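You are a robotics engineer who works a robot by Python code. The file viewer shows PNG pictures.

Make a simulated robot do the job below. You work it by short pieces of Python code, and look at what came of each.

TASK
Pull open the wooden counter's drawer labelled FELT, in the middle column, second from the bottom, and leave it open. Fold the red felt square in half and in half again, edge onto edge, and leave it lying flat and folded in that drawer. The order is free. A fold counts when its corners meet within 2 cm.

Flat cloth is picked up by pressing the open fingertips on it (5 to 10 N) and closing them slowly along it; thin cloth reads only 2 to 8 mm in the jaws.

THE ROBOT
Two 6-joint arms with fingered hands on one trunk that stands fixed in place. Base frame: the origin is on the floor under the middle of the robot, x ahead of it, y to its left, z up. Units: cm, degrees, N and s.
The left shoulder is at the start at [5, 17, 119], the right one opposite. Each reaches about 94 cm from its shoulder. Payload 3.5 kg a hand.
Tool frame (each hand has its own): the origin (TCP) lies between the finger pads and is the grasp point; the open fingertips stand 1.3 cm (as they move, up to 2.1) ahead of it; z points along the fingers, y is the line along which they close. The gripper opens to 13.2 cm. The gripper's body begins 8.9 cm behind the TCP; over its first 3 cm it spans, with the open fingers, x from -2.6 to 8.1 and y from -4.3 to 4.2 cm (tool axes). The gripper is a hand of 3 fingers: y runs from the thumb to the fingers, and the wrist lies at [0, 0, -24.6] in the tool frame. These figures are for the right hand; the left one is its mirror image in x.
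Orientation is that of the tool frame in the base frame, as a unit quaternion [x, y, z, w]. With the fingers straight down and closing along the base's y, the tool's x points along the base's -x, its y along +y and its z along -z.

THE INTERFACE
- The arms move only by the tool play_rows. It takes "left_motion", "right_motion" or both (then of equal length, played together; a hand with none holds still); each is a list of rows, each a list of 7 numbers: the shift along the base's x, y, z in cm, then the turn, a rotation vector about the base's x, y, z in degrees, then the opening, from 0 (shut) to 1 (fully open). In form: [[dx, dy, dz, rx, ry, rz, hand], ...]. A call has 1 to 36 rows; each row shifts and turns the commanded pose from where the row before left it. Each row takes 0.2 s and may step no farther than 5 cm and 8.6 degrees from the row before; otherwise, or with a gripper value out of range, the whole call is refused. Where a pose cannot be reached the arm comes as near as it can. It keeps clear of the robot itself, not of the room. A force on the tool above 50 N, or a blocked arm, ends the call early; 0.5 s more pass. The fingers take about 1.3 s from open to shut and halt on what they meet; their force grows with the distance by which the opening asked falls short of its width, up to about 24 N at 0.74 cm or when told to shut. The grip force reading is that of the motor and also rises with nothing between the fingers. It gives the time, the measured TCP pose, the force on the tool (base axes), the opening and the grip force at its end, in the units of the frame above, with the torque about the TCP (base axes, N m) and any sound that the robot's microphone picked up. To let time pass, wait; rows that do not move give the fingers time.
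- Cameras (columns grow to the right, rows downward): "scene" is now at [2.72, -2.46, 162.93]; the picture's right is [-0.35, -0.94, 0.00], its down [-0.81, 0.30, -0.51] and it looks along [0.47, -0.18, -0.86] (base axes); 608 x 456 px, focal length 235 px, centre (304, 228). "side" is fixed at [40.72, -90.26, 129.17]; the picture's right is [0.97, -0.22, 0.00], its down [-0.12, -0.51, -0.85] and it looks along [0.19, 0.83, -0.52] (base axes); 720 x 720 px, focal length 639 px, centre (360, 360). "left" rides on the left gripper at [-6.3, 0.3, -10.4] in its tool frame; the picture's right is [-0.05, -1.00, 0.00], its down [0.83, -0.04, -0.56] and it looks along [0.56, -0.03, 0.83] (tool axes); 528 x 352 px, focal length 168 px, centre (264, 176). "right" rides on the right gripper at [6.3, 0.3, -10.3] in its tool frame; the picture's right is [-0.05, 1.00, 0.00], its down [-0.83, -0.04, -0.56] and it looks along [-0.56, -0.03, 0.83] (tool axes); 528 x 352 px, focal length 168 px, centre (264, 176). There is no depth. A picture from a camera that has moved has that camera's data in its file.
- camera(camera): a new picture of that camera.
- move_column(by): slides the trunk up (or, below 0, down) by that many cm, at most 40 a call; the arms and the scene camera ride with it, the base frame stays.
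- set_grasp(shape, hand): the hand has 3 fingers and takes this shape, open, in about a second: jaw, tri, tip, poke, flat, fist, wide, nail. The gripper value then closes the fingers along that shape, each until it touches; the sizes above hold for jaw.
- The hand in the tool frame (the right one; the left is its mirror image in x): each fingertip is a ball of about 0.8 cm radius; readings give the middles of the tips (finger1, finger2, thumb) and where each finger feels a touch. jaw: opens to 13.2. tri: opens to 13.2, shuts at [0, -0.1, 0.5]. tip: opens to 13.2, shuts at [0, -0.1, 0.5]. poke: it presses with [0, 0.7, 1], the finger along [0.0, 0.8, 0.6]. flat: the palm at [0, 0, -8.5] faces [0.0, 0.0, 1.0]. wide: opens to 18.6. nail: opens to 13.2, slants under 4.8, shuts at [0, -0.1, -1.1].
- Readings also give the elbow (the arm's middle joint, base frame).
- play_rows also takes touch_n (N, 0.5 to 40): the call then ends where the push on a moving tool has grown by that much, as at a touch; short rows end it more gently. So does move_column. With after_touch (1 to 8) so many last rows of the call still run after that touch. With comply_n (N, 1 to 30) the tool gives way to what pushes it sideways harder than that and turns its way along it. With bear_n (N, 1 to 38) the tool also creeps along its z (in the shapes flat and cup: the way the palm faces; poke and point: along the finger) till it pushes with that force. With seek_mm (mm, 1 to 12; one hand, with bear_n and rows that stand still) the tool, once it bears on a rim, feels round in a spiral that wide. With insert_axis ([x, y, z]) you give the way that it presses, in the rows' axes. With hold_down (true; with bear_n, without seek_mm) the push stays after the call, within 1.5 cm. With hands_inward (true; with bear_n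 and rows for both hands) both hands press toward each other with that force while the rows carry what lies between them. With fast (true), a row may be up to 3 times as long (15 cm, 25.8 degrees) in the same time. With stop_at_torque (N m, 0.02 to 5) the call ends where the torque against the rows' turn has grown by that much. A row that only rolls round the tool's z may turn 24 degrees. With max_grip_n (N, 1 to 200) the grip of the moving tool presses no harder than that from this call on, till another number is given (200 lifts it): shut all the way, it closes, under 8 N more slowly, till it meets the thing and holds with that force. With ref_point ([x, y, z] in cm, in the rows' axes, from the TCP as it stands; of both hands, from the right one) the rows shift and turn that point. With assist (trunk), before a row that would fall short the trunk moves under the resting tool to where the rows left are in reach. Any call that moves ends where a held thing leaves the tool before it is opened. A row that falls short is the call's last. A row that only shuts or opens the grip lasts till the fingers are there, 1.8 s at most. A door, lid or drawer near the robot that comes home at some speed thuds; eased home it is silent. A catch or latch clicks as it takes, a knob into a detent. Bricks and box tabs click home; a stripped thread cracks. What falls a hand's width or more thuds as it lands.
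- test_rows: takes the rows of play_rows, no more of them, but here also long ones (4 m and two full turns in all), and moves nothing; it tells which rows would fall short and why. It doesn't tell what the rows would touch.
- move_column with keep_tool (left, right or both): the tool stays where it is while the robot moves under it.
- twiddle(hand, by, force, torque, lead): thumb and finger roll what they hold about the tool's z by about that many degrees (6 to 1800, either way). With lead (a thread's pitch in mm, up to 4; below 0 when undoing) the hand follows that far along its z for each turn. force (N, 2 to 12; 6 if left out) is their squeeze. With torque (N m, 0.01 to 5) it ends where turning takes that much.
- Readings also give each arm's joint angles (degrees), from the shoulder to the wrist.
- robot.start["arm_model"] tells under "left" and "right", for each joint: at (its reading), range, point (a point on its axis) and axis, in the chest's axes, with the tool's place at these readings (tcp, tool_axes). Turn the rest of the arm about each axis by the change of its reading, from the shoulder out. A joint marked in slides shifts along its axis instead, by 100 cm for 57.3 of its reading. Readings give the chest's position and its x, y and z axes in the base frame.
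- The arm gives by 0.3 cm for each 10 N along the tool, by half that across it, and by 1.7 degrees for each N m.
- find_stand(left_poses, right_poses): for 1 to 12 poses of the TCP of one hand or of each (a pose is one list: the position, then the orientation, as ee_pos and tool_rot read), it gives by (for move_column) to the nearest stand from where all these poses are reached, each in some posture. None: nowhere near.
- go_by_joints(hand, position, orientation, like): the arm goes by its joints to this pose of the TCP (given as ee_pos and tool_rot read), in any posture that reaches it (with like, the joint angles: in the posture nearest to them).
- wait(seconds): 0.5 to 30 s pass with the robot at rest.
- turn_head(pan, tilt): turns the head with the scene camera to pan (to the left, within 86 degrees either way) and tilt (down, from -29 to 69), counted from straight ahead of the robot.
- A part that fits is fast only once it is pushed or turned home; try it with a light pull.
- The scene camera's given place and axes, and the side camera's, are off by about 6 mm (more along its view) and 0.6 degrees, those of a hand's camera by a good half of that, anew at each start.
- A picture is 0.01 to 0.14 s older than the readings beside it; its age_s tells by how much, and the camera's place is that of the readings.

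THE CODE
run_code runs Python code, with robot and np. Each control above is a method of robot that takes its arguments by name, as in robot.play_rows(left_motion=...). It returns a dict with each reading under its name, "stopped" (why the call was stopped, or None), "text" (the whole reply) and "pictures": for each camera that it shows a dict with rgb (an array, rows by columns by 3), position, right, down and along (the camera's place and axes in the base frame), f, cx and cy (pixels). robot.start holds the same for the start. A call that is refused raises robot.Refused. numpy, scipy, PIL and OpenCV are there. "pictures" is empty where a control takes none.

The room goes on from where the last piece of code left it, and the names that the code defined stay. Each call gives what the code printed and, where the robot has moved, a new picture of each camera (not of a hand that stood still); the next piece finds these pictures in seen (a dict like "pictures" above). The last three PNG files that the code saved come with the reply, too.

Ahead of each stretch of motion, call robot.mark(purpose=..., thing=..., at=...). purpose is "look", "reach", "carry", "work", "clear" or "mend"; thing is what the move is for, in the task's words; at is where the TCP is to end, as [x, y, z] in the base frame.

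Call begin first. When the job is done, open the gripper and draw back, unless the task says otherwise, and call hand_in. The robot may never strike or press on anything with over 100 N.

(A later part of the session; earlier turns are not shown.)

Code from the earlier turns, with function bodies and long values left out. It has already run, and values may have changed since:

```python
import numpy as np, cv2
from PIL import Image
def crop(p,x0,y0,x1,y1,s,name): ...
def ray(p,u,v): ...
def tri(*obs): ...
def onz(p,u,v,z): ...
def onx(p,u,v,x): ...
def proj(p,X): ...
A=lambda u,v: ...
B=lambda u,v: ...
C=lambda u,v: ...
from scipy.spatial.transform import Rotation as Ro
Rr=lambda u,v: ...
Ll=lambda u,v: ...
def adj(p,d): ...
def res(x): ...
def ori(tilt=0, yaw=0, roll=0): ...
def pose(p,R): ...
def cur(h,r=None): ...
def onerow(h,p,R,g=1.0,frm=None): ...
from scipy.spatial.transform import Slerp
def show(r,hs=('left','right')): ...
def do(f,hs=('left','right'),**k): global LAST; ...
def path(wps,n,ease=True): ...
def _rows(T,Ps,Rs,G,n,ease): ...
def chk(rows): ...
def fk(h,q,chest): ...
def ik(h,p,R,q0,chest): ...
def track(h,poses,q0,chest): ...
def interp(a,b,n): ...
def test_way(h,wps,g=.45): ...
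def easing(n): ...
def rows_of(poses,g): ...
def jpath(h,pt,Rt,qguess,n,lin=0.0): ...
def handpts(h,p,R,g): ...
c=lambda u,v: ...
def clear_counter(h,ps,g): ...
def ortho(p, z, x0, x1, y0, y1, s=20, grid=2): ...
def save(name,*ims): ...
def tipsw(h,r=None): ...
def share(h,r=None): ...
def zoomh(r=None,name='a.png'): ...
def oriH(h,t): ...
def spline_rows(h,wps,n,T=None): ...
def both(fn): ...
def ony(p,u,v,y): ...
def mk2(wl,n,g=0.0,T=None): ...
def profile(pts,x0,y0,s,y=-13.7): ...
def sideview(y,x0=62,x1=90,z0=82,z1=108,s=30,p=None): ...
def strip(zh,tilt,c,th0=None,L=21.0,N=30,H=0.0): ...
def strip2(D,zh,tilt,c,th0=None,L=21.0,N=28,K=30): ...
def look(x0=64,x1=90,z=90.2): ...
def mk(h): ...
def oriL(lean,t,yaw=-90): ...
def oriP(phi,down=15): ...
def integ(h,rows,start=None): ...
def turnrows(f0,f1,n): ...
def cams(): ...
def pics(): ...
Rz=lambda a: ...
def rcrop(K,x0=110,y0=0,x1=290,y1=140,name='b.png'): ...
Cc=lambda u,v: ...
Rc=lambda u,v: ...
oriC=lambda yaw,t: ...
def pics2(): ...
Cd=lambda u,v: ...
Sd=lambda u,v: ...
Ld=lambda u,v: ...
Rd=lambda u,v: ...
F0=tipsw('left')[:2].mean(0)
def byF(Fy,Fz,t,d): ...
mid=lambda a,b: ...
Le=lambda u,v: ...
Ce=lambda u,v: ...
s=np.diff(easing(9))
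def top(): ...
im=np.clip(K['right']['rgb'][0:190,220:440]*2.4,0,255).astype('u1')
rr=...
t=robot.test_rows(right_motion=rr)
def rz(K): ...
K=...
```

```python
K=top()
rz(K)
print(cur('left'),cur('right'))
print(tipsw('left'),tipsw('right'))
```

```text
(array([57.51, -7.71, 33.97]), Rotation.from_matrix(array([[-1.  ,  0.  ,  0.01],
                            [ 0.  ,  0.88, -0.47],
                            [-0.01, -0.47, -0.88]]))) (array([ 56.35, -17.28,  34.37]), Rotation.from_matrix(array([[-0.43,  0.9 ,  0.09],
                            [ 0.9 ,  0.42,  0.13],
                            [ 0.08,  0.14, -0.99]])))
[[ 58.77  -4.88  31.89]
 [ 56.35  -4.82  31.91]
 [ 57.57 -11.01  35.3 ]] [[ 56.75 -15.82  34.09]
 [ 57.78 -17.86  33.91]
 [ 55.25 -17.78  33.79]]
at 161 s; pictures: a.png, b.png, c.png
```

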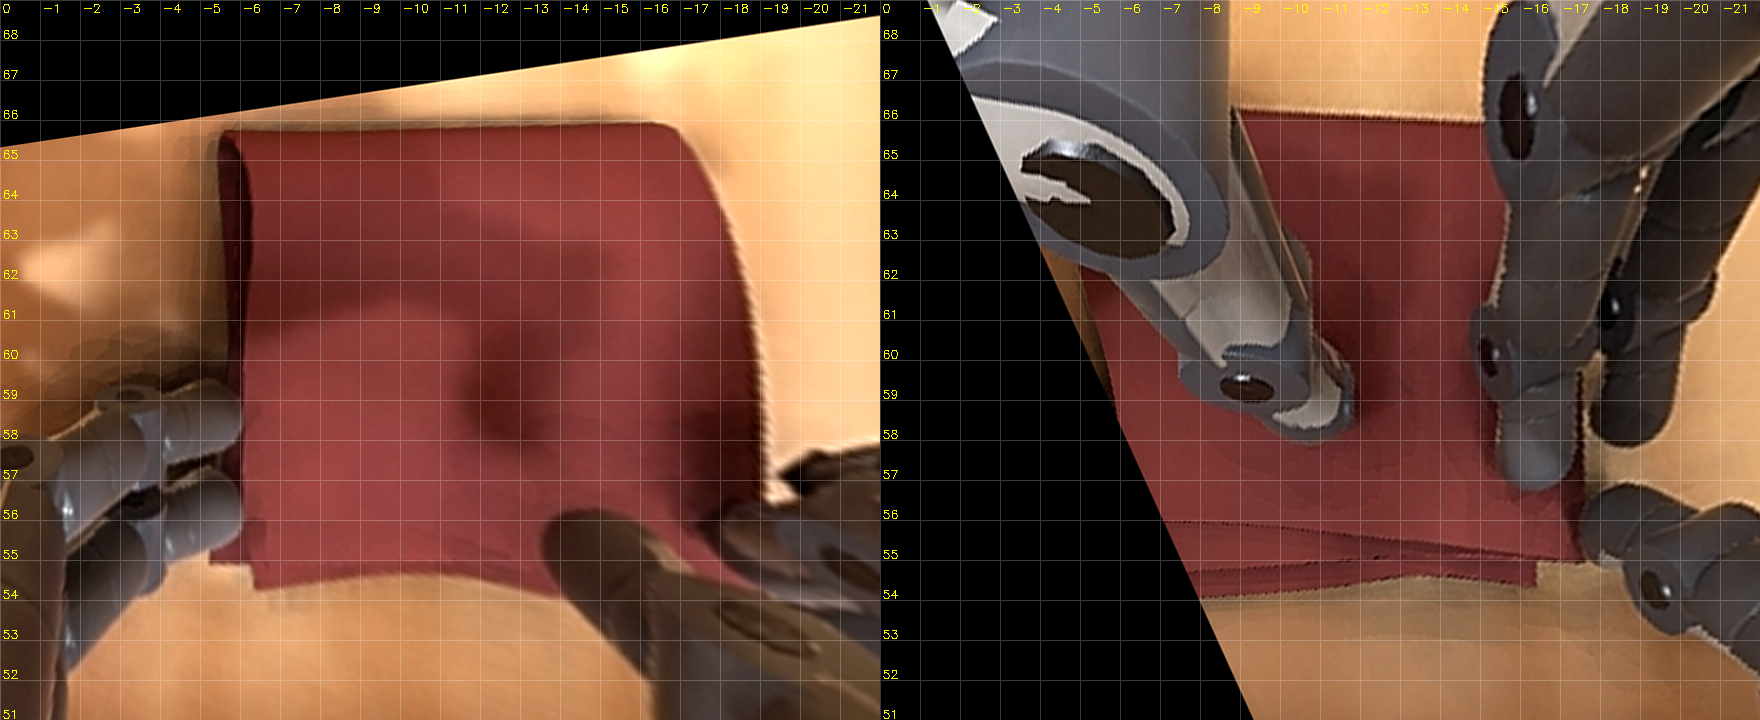

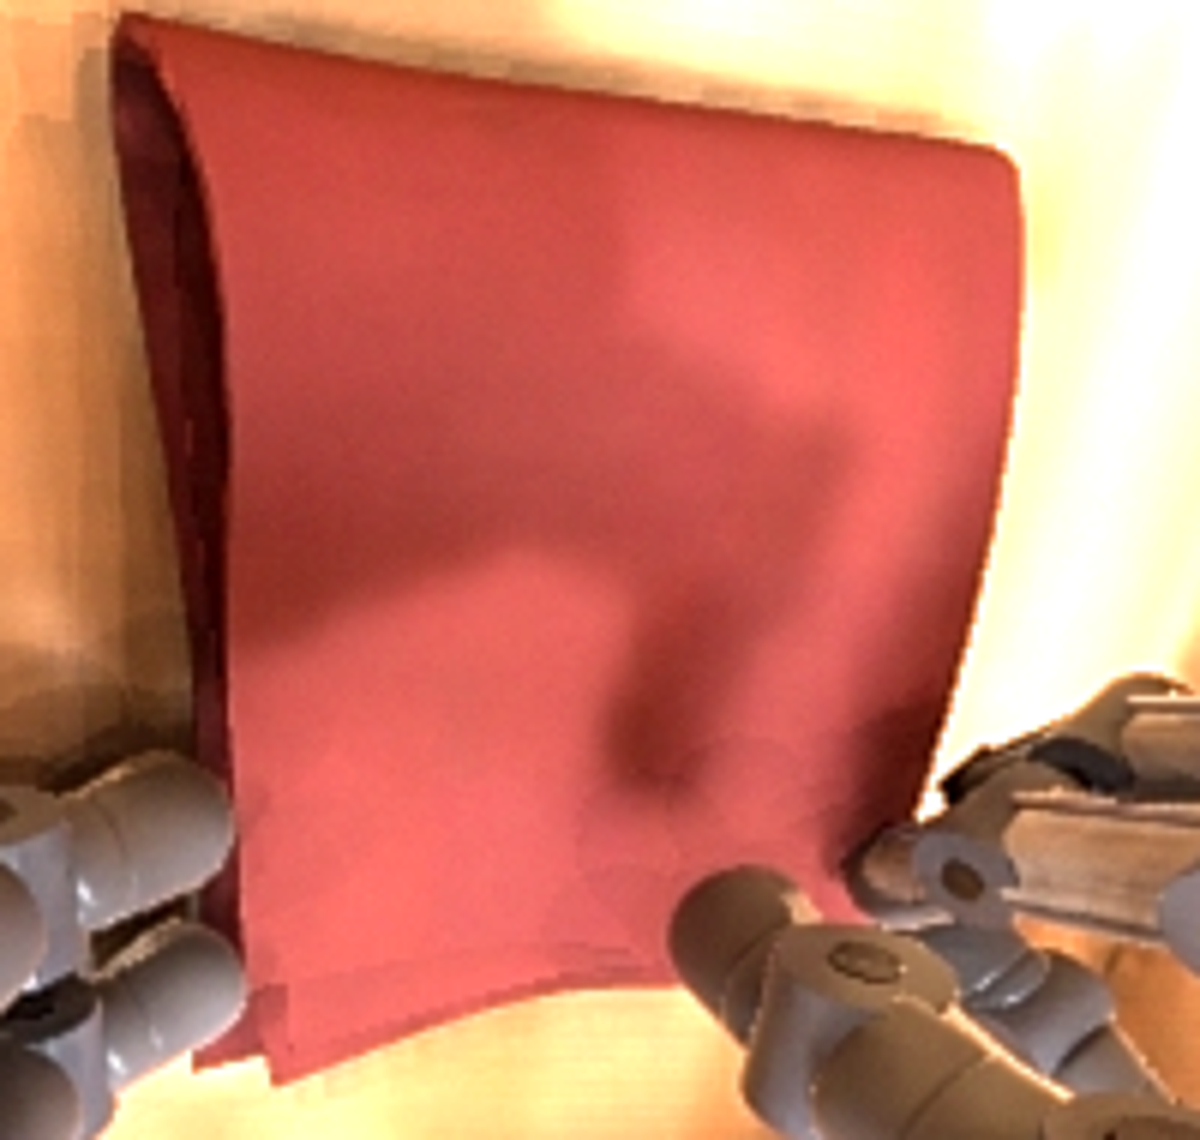

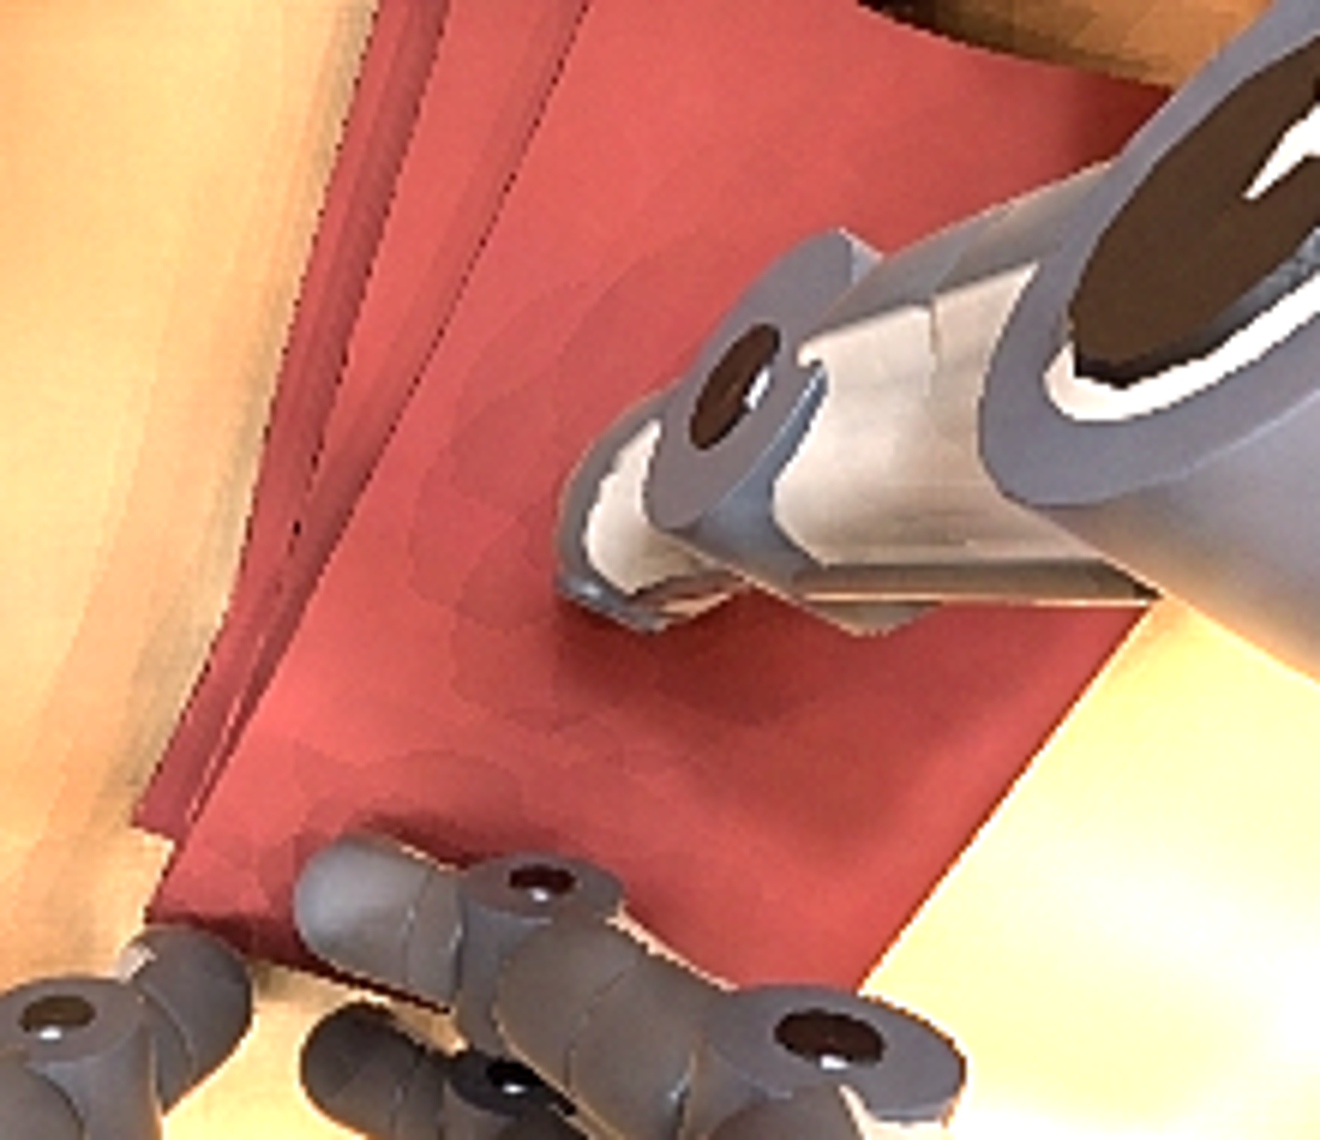

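```python
p,R=cur('right')
robot.mark(purpose='mend',thing='red felt square',at=[float(p[0]-0.8),float(p[1]),float(p[2])])
rows=[[-0.15,0,0,0,0,0,0.04],[-0.25,0,0,0,0,0,0.04],[-0.25,0,0,0,0,0,0.04],[-0.15,0,0,0,0,0,0.04]]
print(robot.test_rows(right_motion=rows)['text'][:300])
r=do(robot.play_rows,right_motion=rows)
K=top();rz(K)
print(tipsw('left'),tipsw('right'))
```

```text
every row is in reach
right fingertips at the last pose, as now bent (base frame): [[55.9, -15.6, 34.0], [57.0, -17.8, 33.8], [54.5, -17.6, 33.7]]
stopped None clock 161.9
left pos [57.51 -7.71 33.98] z [ 0.01 -0.47 -0.88] y [ 0.    0.88 -0.47] F [-0.2, 0.0, 2.9] T [0.07, 0.04, 0.02] open 5.41 grip 0.0
   tips [[-1.24, 3.48, 0.53], [1.18, 3.51, 0.47], [-0.07, -3.54, 0.36]] J [-14.2, 60.7, 0.0, 11.4, -147.6, 57.5, -92.8] {}
right pos [ 55.62 -17.26  34.19] z [ 0.09  0.13 -0.99] y [0.9  0.42 0.14] F [-0.2, -0.2, 0.2] T [-0.01, 0.03, -0.03] open 0.54 grip 0.1
   tips [[1.12, 0.93, 0.51], [-1.17, 0.98, 0.51], [-0.02, -1.28, 0.4]] J [4.2, 60.4, 0.0, 7.8, 9.7, -56.1, -34.5] {}
[[ 58.77  -4.88  31.9 ]
 [ 56.35  -4.82  31.92]
 [ 57.57 -11.01  35.31]] [[ 56.02 -15.8   33.91]
 [ 57.05 -17.84  33.73]
 [ 54.52 -17.76  33.61]]
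at 162 s; pictures: scene, right, side, a.png, b.png, c.png
```

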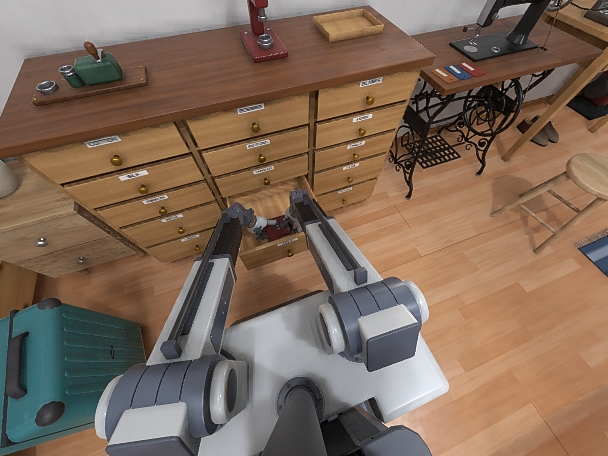

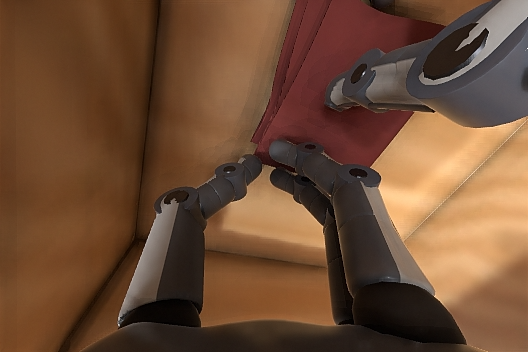

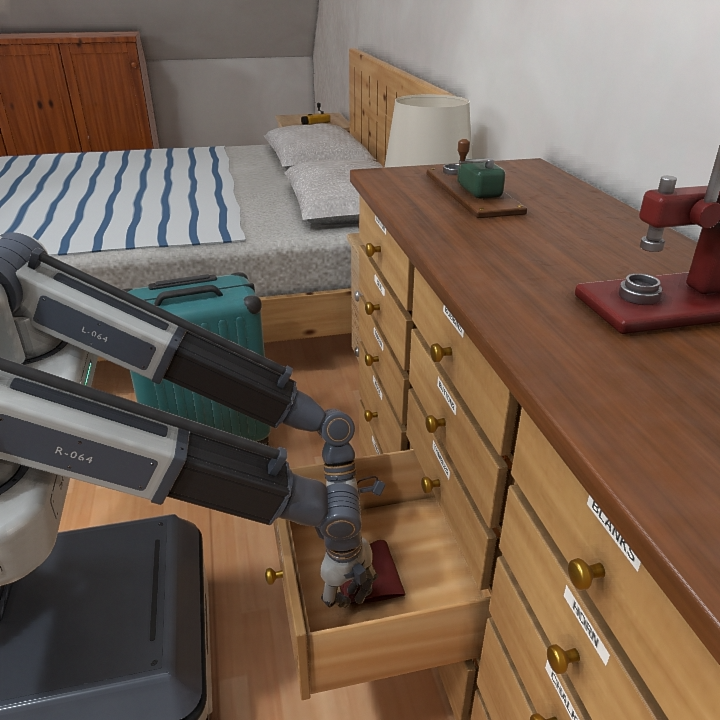

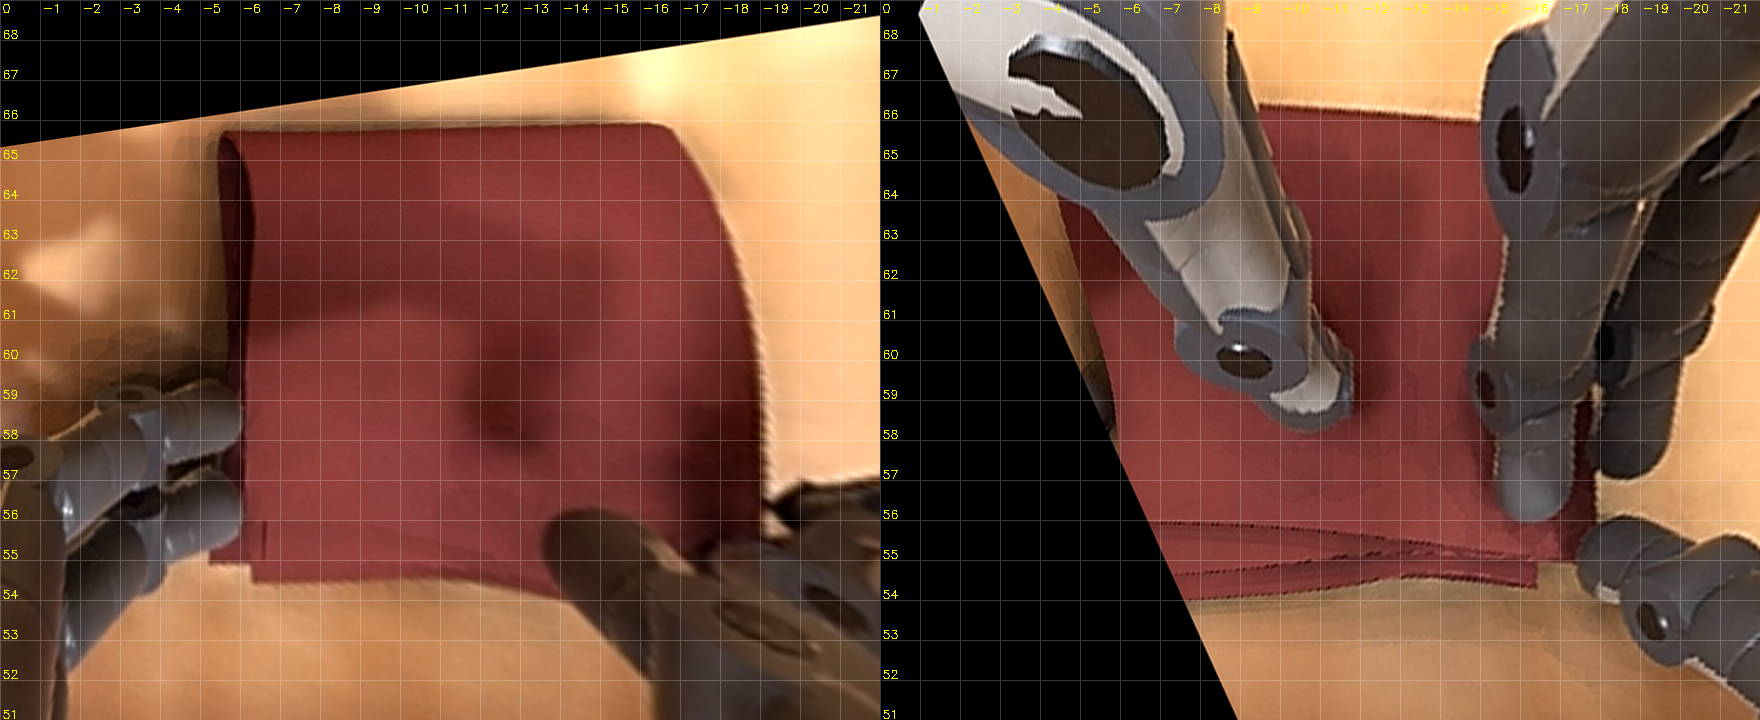

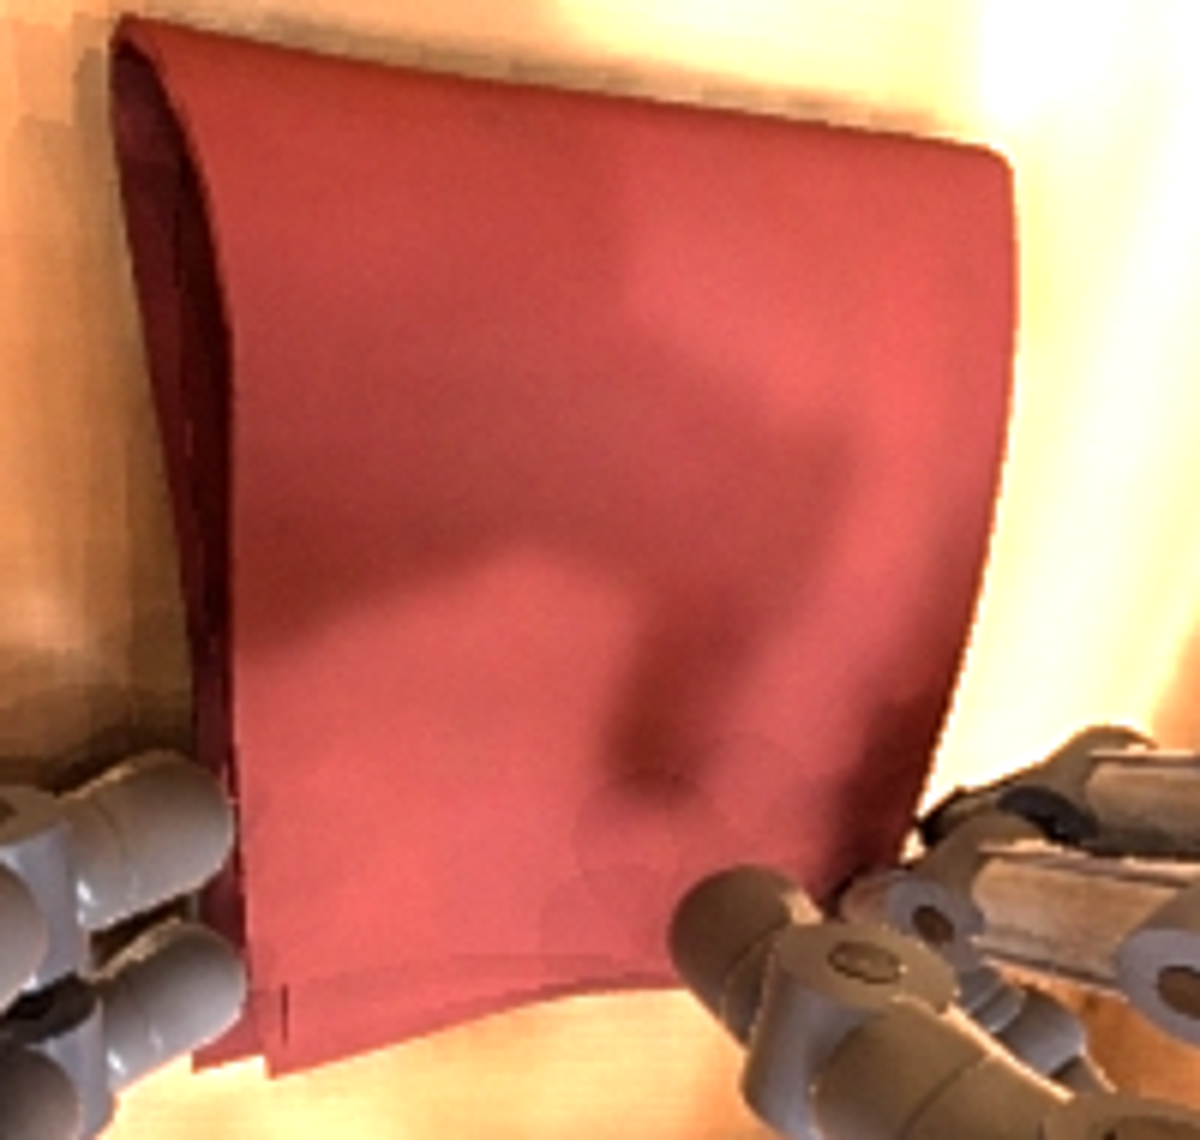

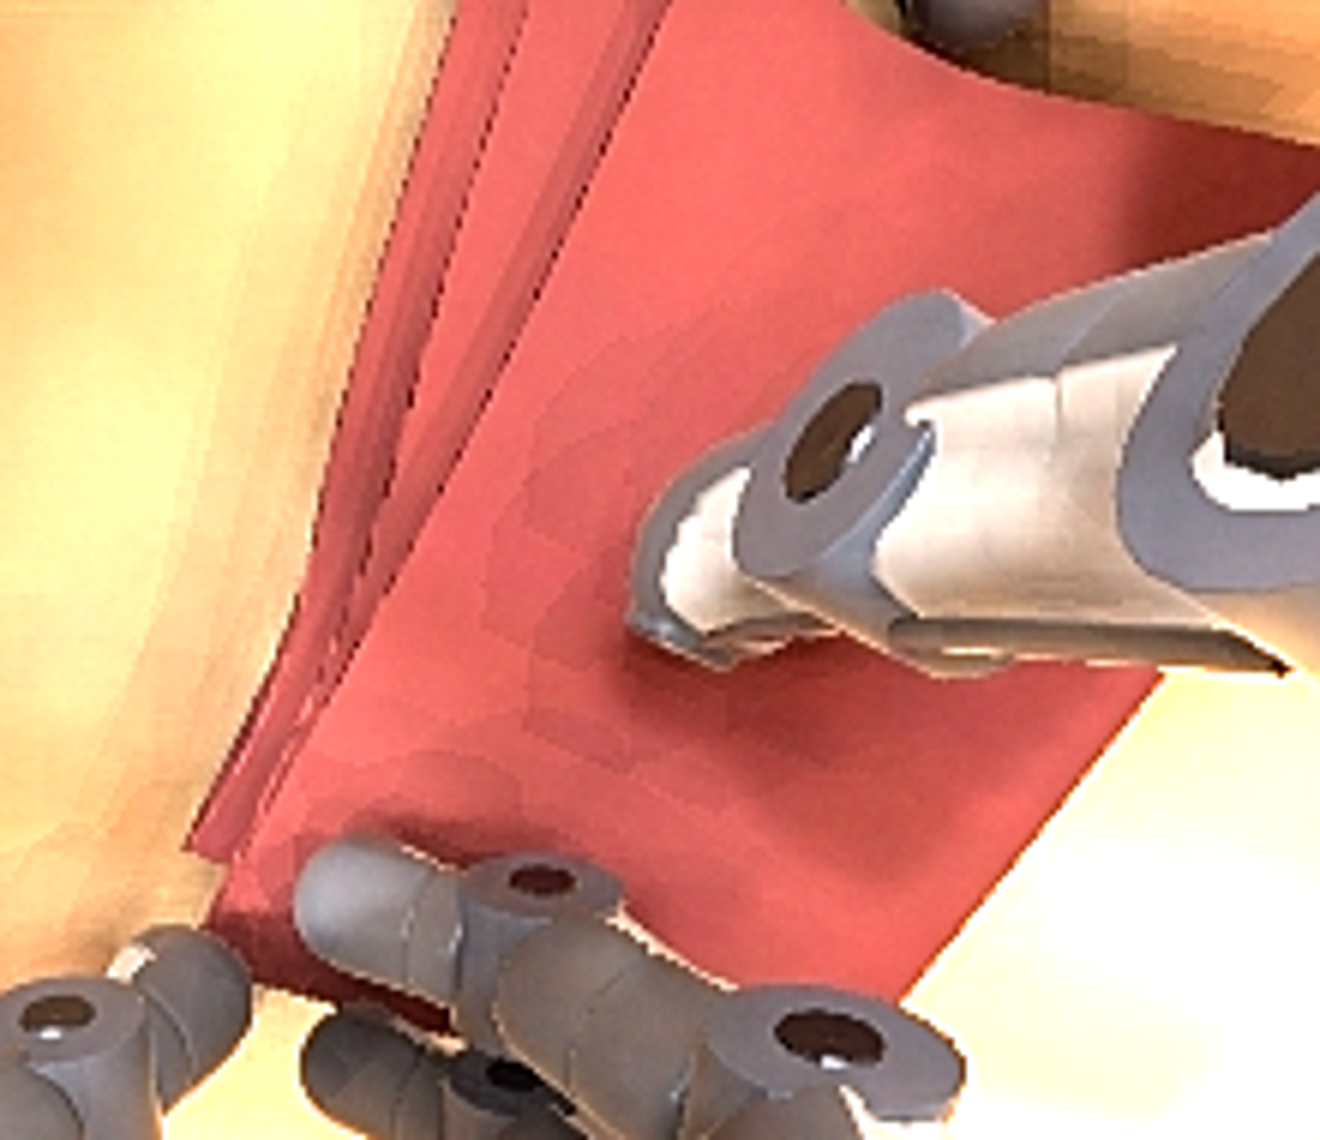

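```python
p,R=cur('right')
robot.mark(purpose='clear',thing='red felt square',at=[float(p[0]),float(p[1]-0.3),float(p[2]+3.5)])
rows=[[0,0,0.3,0,0,0,0.04],[0,0,0.6,0,0,0,0.04],[0,0,0.9,0,0,0,0.04],[0,-0.1,1.0,0,0,0,0.04],[0,-0.2,0.7,0,0,0,0.04]]
print(robot.test_rows(right_motion=rows)['text'][:300])
r=do(robot.play_rows,right_motion=rows)
K=top();rz(K)
print(tipsw('left'),tipsw('right'))
```

```text
every row is in reach
right fingertips at the last pose, as now bent (base frame): [[55.9, -15.9, 37.5], [57.0, -18.1, 37.3], [54.5, -17.9, 37.2]]
stopped None clock 163.4
left pos [57.51 -7.71 33.98] z [ 0.01 -0.47 -0.88] y [ 0.    0.88 -0.47] F [0.4, -0.4, 2.9] T [0.07, 0.02, 0.02] open 5.36 grip 0.1
   tips [[-1.24, 3.48, 0.53], [1.18, 3.51, 0.47], [-0.07, -3.54, 0.36]] J [-14.2, 60.7, 0.0, 11.4, -147.6, 57.5, -92.8] {}
right pos [ 55.48 -17.42  37.76] z [ 0.09  0.13 -0.99] y [0.9  0.42 0.14] F [0.2, 0.2, 0.2] T [-0.03, 0.01, 0.0] open 0.54 grip 0.0
   tips [[1.12, 0.93, 0.51], [-1.17, 0.98, 0.51], [-0.02, -1.28, 0.4]] J [4.4, 63.7, 0.0, 6.9, 9.4, -59.3, -34.1] {}
[[ 58.77  -4.88  31.9 ]
 [ 56.35  -4.82  31.92]
 [ 57.57 -11.01  35.31]] [[ 55.88 -15.96  37.48]
 [ 56.91 -18.    37.3 ]
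 [ 54.38 -17.92  37.18]]
at 163 s; pictures: scene, right, side, a.png, b.png, c.png
```

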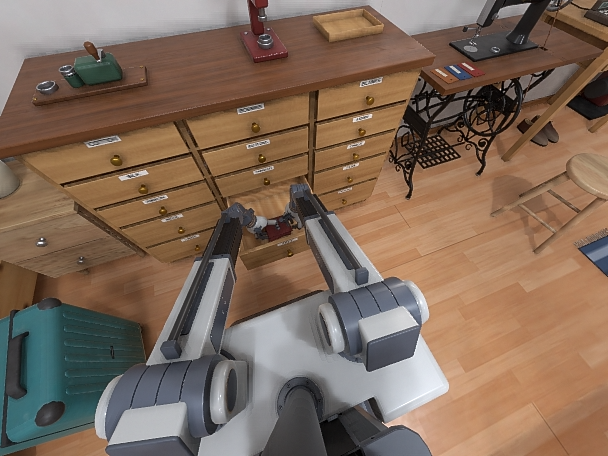

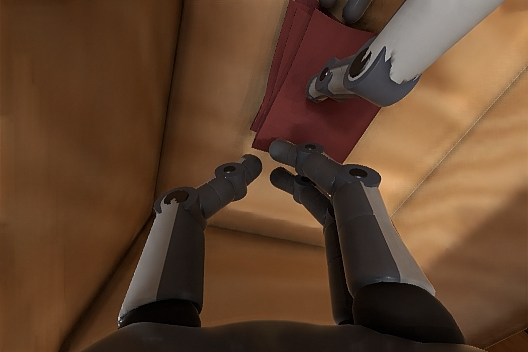

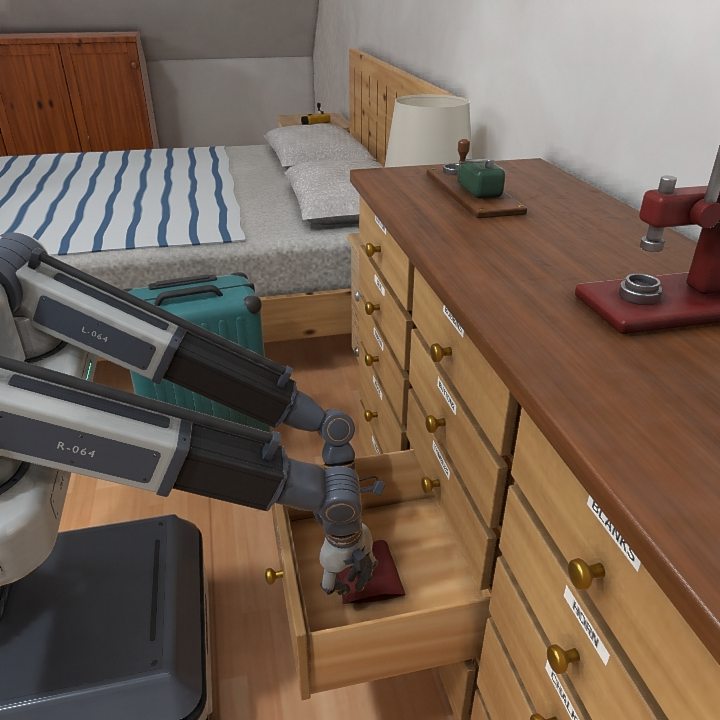

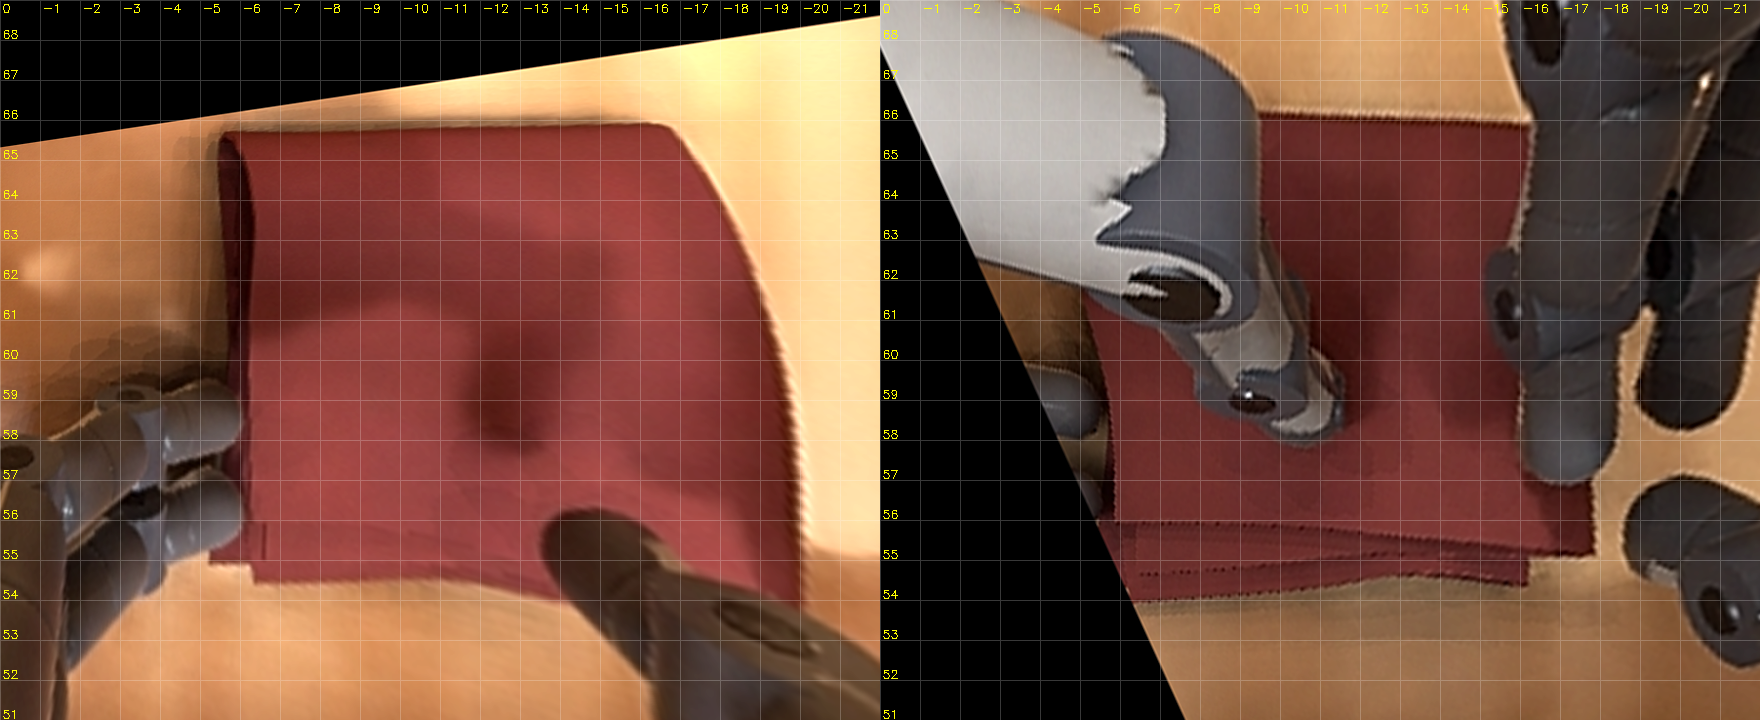

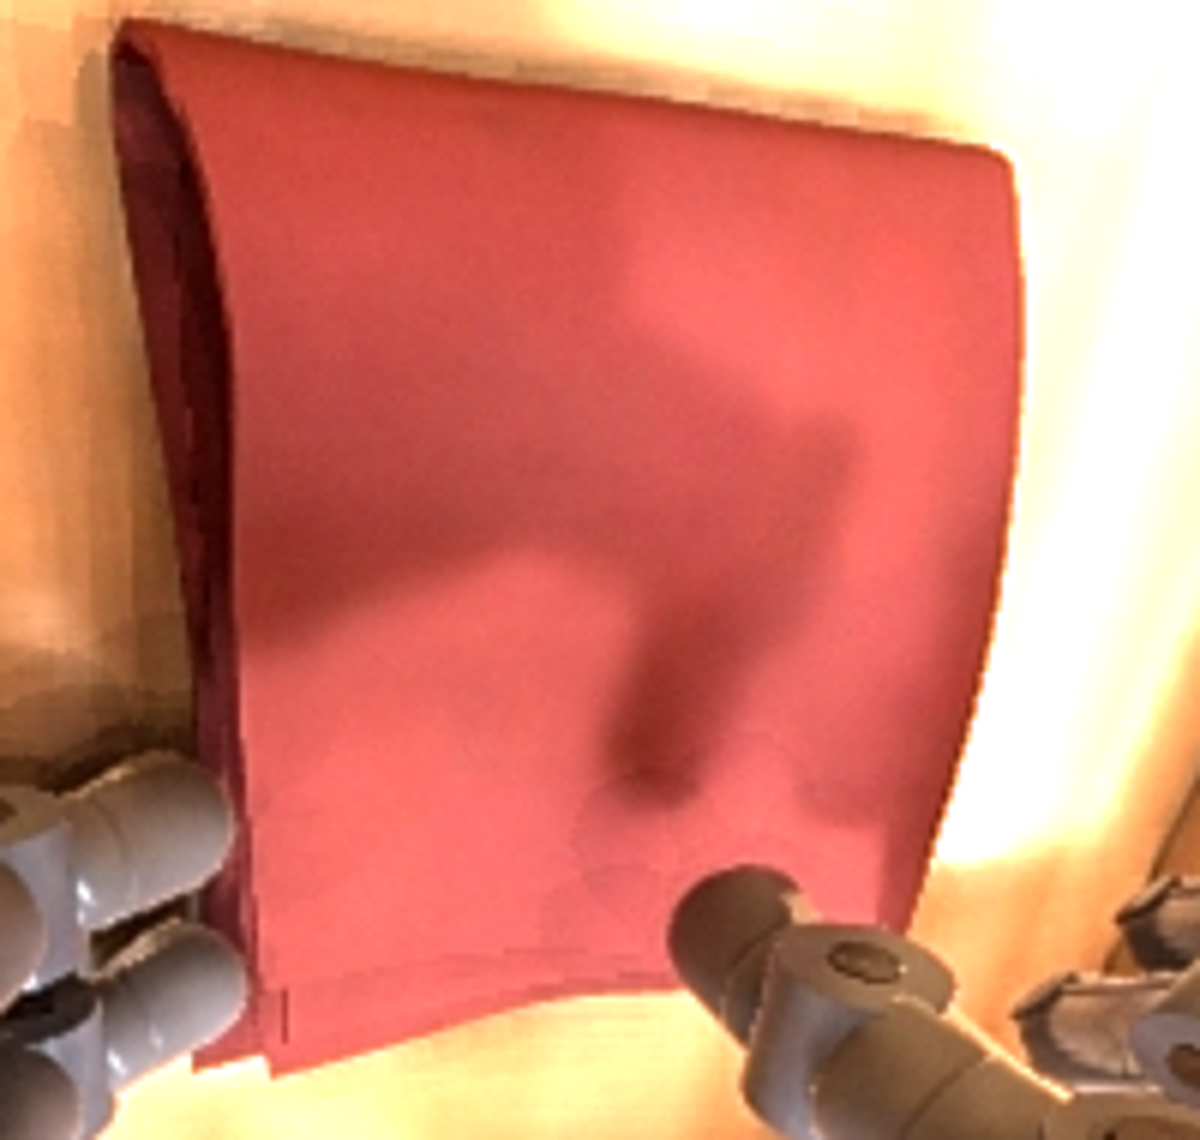

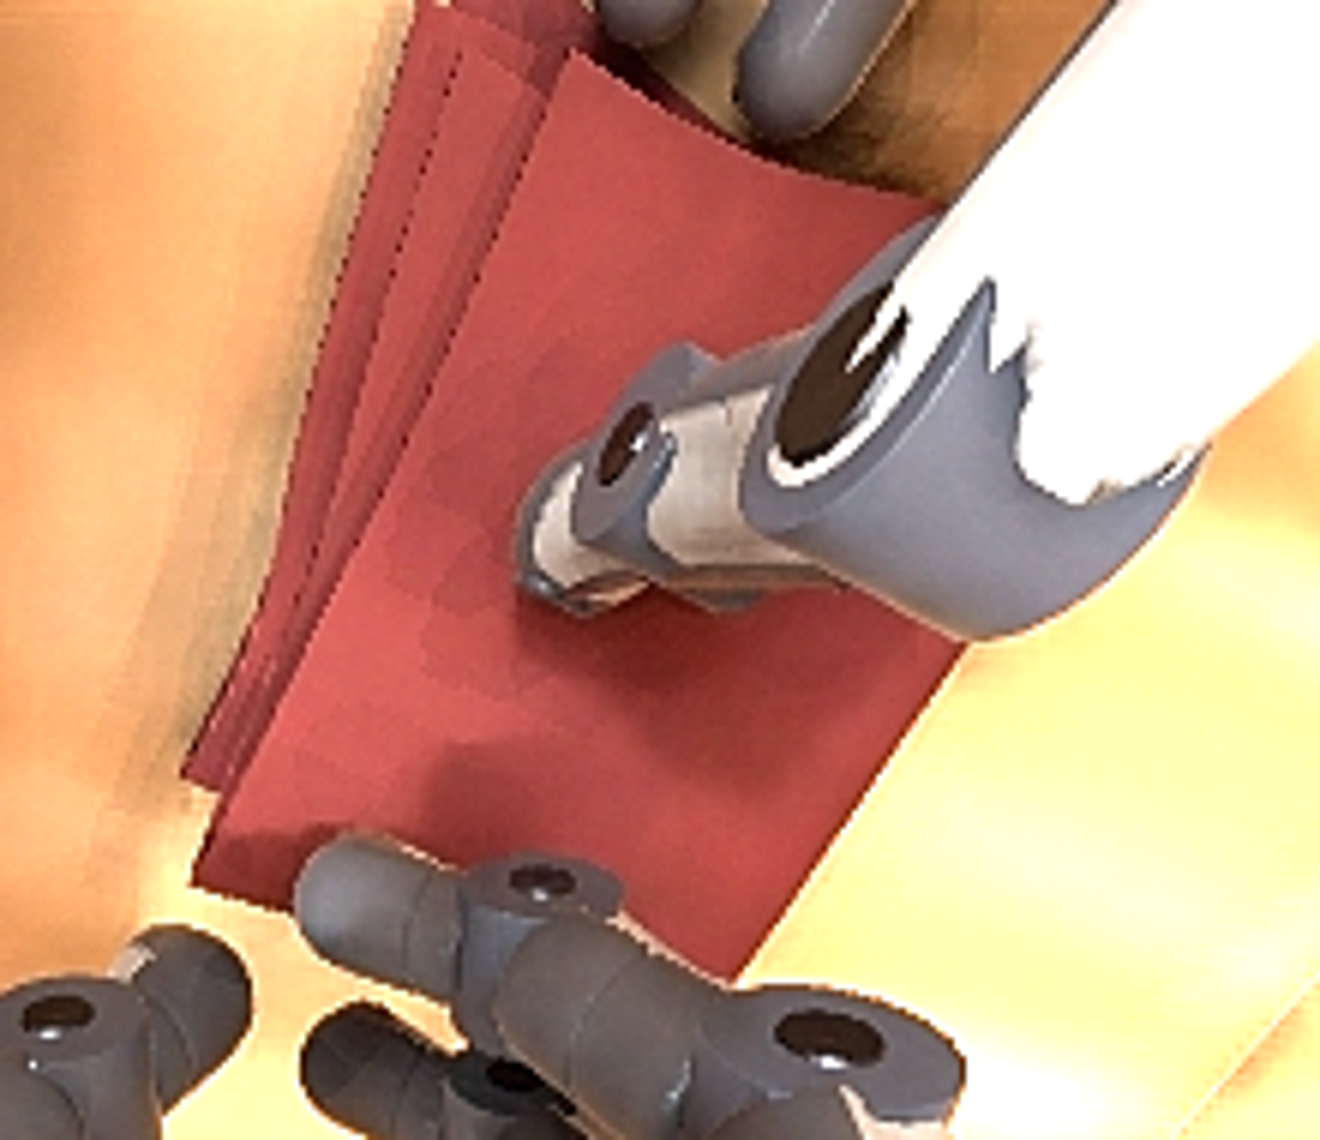

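```python
L=K['left'];Rr=K['right']
im=np.clip(L['rgb'][165:200,212:252].astype(float),0,255)
g=im[...,0];g=np.clip((g-60)*2.6,0,255).astype('u1')
a=Image.fromarray(g).resize((960,840),Image.BICUBIC).convert('RGB')
im=Rr['rgb'][0:35,283:333].astype(float);g=np.clip((im[...,0]-30)*3.2,0,255).astype('u1')
b=Image.fromarray(g).resize((1200,840),Image.BICUBIC).convert('RGB')
W=Image.new('RGB',(2160,840));W.paste(a,(0,0));W.paste(b,(960,0));W.save('a.png')
print('L2',tri((L,235.5,189.8),(Rr,289.7,0.3)))
print('L3',tri((L,238,183.8),(Rr,297,8.3)))
print('L4',tri((L,233.7,175),(Rr,315.2,8)))
print('L1',onz(L,222.3,188,31.35))
S=K['side'];Image.fromarray(np.clip(S['rgb'][520:620,320:420]*1.8,0,255).astype('u1')).resize((1000,1000),Image.BICUBIC).save('b.png')
```

```text
L2 (array([54.1 , -6.3 , 31.59]), [0.19, 0.19])
L3 (array([54.81, -6.51, 31.73]), [0.18, 0.18])
L4 (array([56.05, -6.06, 32.08]), [0.19, 0.19])
L1 [54.63 -5.33 31.35]
at 163 s; pictures: b.png
```

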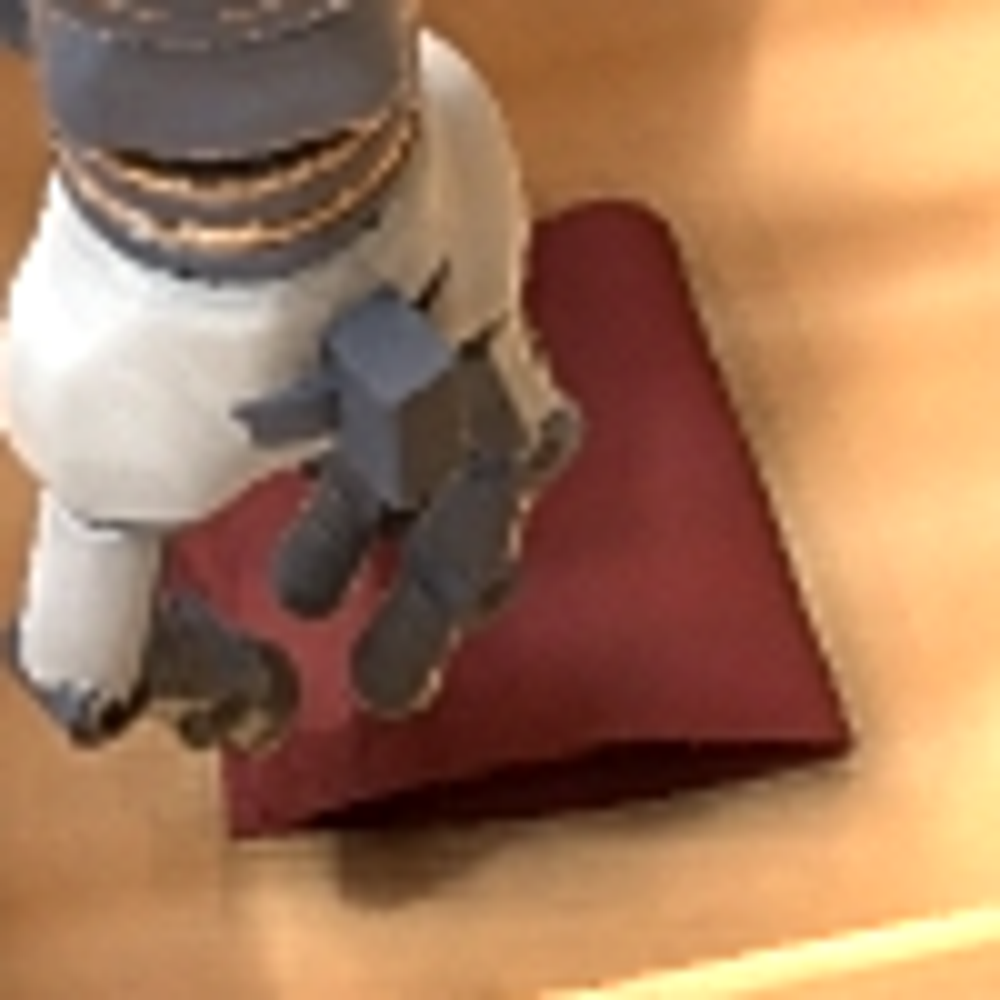

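```python
for uv in [(381,540),(378,540.5),(385,541.5),(387.5,545),(374,542)]:
    print(uv,np.round(ony(S,uv[0],uv[1],-5.9),2))
print('vertex',tri((S,405.3,594.5),(L,190+1005/6,10+152/6)))
print('far top',tri((S,343,603.5),(Rr,220+192/6,884/6)))
# L4's +y edge: right-cam rays against the left-cam edge curve
edgeL=np.array([(262,990),(250,900),(240,700),(236,500),(232,330),(218,220),(195,135),(165,65),(132,20)])/6+[190,10]
from scipy.interpolate import interp1d
tt=np.linspace(0,8,400);E=interp1d(np.arange(9),edgeL,axis=0,kind='quadratic')(tt)
for q in [(571,48),(660,102),(760,157),(850,187),(940,205)]:
    res=[tri((L,e[0],e[1]),(Rr,220+q[0]/6,q[1]/6)) for e in E]
    i=np.argmin([x[1][0] for x in res]);print(q,res[i],np.round(E[i],1))
for q in [(381,540),(385,541.5),(376,541)]:
    res=[tri((L,e[0],e[1]),(S,q[0],q[1])) for e in E]
    i=np.argmin([x[1][0] for x in res]);print('side',q,res[i],np.round(E[i],1))
print(F0)
```

```text
(381, 540) [64.46 -5.9  34.84]
(378, 540.5) [63.86 -5.9  34.84]
(385, 541.5) [65.27 -5.9  34.23]
(387.5, 545) [65.8  -5.9  33.14]
(374, 542) [63.07 -5.9  34.62]
vertex (array([ 66.12, -16.73,  31.7 ]), [0.18, 0.18])
far top (array([ 54.74, -17.4 ,  33.44]), [0.17, 0.17])
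(571, 48) (array([56.05, -6.06, 32.07]), [0.19, 0.19]) [233.7 175. ]
(660, 102) (array([57.18, -6.01, 32.45]), [0.0, 0.0]) [232.3 167.1]
(760, 157) (array([58.7 , -5.96, 32.56]), [0.0, 0.0]) [231.  149.3]
(850, 187) (array([59.87, -5.86, 32.93]), [0.0, 0.0]) [230.3 135. ]
(940, 205) (array([60.87, -5.73, 33.43]), [0.0, 0.0]) [229.8 121.6]
side (381, 540) (array([64.59, -5.44, 34.32]), [0.0, 0.0]) [224.1  37.7]
side (385, 541.5) (array([65.44, -5.24, 33.49]), [0.02, 0.02]) [212.1  13.4]
side (376, 541) (array([63.56, -5.54, 34.4 ]), [0.0, 0.0]) [228.8  67.1]
[57.56 -8.09 33.79]
at 163 s; pictures: none, as the robot has not moved
```

```python
Rs_=Ro.from_rotvec([0,-np.radians(9),0])*oriC(-90,19)
print(np.round(Rs_.as_matrix(),2))
d_=4.4;g_=(d_-1.66)/13.2
byT=lambda T,R=Rs_,d=d_:(np.array(T,float)-R.apply([-0.07,-d/2,.38]),R,(d-1.66)/13.2)
p,R=cur('left')
w0=(p,R,0.405)
w1=(p+[0.3,0.6,1.2],R,0.405)
w2=byT([61.5,-8.7,36.6],Slerp([0,1],Ro.concatenate([R,Rs_]))(0.7),5.2)
w3=byT([64.15,-8.4,35.8])
w4=byT([64.15,-8.4,33.8])
rowsA=spline_rows('left',[w0,w1,w2,w3,w4],13,T=[0,1.3,3,4.5,6.2])
rowsA=[list(map(float,x)) for x in rowsA]
print(np.round(rowsA,2))
t=robot.test_rows(left_motion=rowsA);print(t['text'][:600])
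for w in (w3,w4):
    P,Rw,_=w
    print('cam',np.round(P+Rw.apply([-6.3,.3,-10.4]),1),'body',np.round(P+Rw.apply([-8.1,0,-8.9]),1),'f',np.round(P+Rw.apply([[-1.2,d_/2,.5],[1.2,d_/2,.5]]),2),'wrist',np.round(P+Rw.apply([0,0,-24.6]),1))
```

```text
[[-0.99  0.05  0.15]
 [-0.    0.95 -0.33]
 [-0.16 -0.32 -0.93]]
[[ 0.01  0.07  0.19  0.    0.    0.    0.4 ]
 [ 0.07  0.19  0.44  0.    0.    0.    0.4 ]
 [ 0.17  0.27  0.47  0.    0.    0.    0.4 ]
 [ 0.55  0.33  0.37  1.49 -1.45  0.12  0.37]
 [ 1.34  0.41  0.33  2.   -1.94  0.17  0.33]
 [ 1.47  0.27  0.19  2.   -1.94  0.17  0.28]
 [ 1.21  0.01 -0.03  1.3  -1.26  0.11  0.25]
 [ 1.23 -0.03 -0.21  0.97 -0.94  0.08  0.23]
 [ 0.59 -0.02 -0.29  0.97 -0.94  0.08  0.21]
 [ 0.   -0.   -0.44  0.02 -0.02  0.    0.21]
 [ 0.    0.   -0.66  0.    0.    0.    0.21]
 [ 0.    0.   -0.63  0.    0.    0.    0.21]
 [ 0.    0.   -0.28  0.    0.    0.    0.21]]
every row is in reach
left fingertips at the last pose, as now bent (base frame): [[65.6, -3.2, 32.0], [63.2, -3.2, 31.6], [64.0, -9.9, 34.2]]
cam [68.8 -2.5 46. ] body [70.8 -3.3 45. ] f [[65.51 -4.28 34.45]
 [63.14 -4.28 34.07]] wrist [60.5  1.8 58.4]
cam [68.8 -2.5 44. ] body [70.8 -3.3 43. ] f [[65.51 -4.28 32.45]
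 [63.14 -4.28 32.07]] wrist [60.5  1.8 56.4]
at 163 s; pictures: scene, side
```

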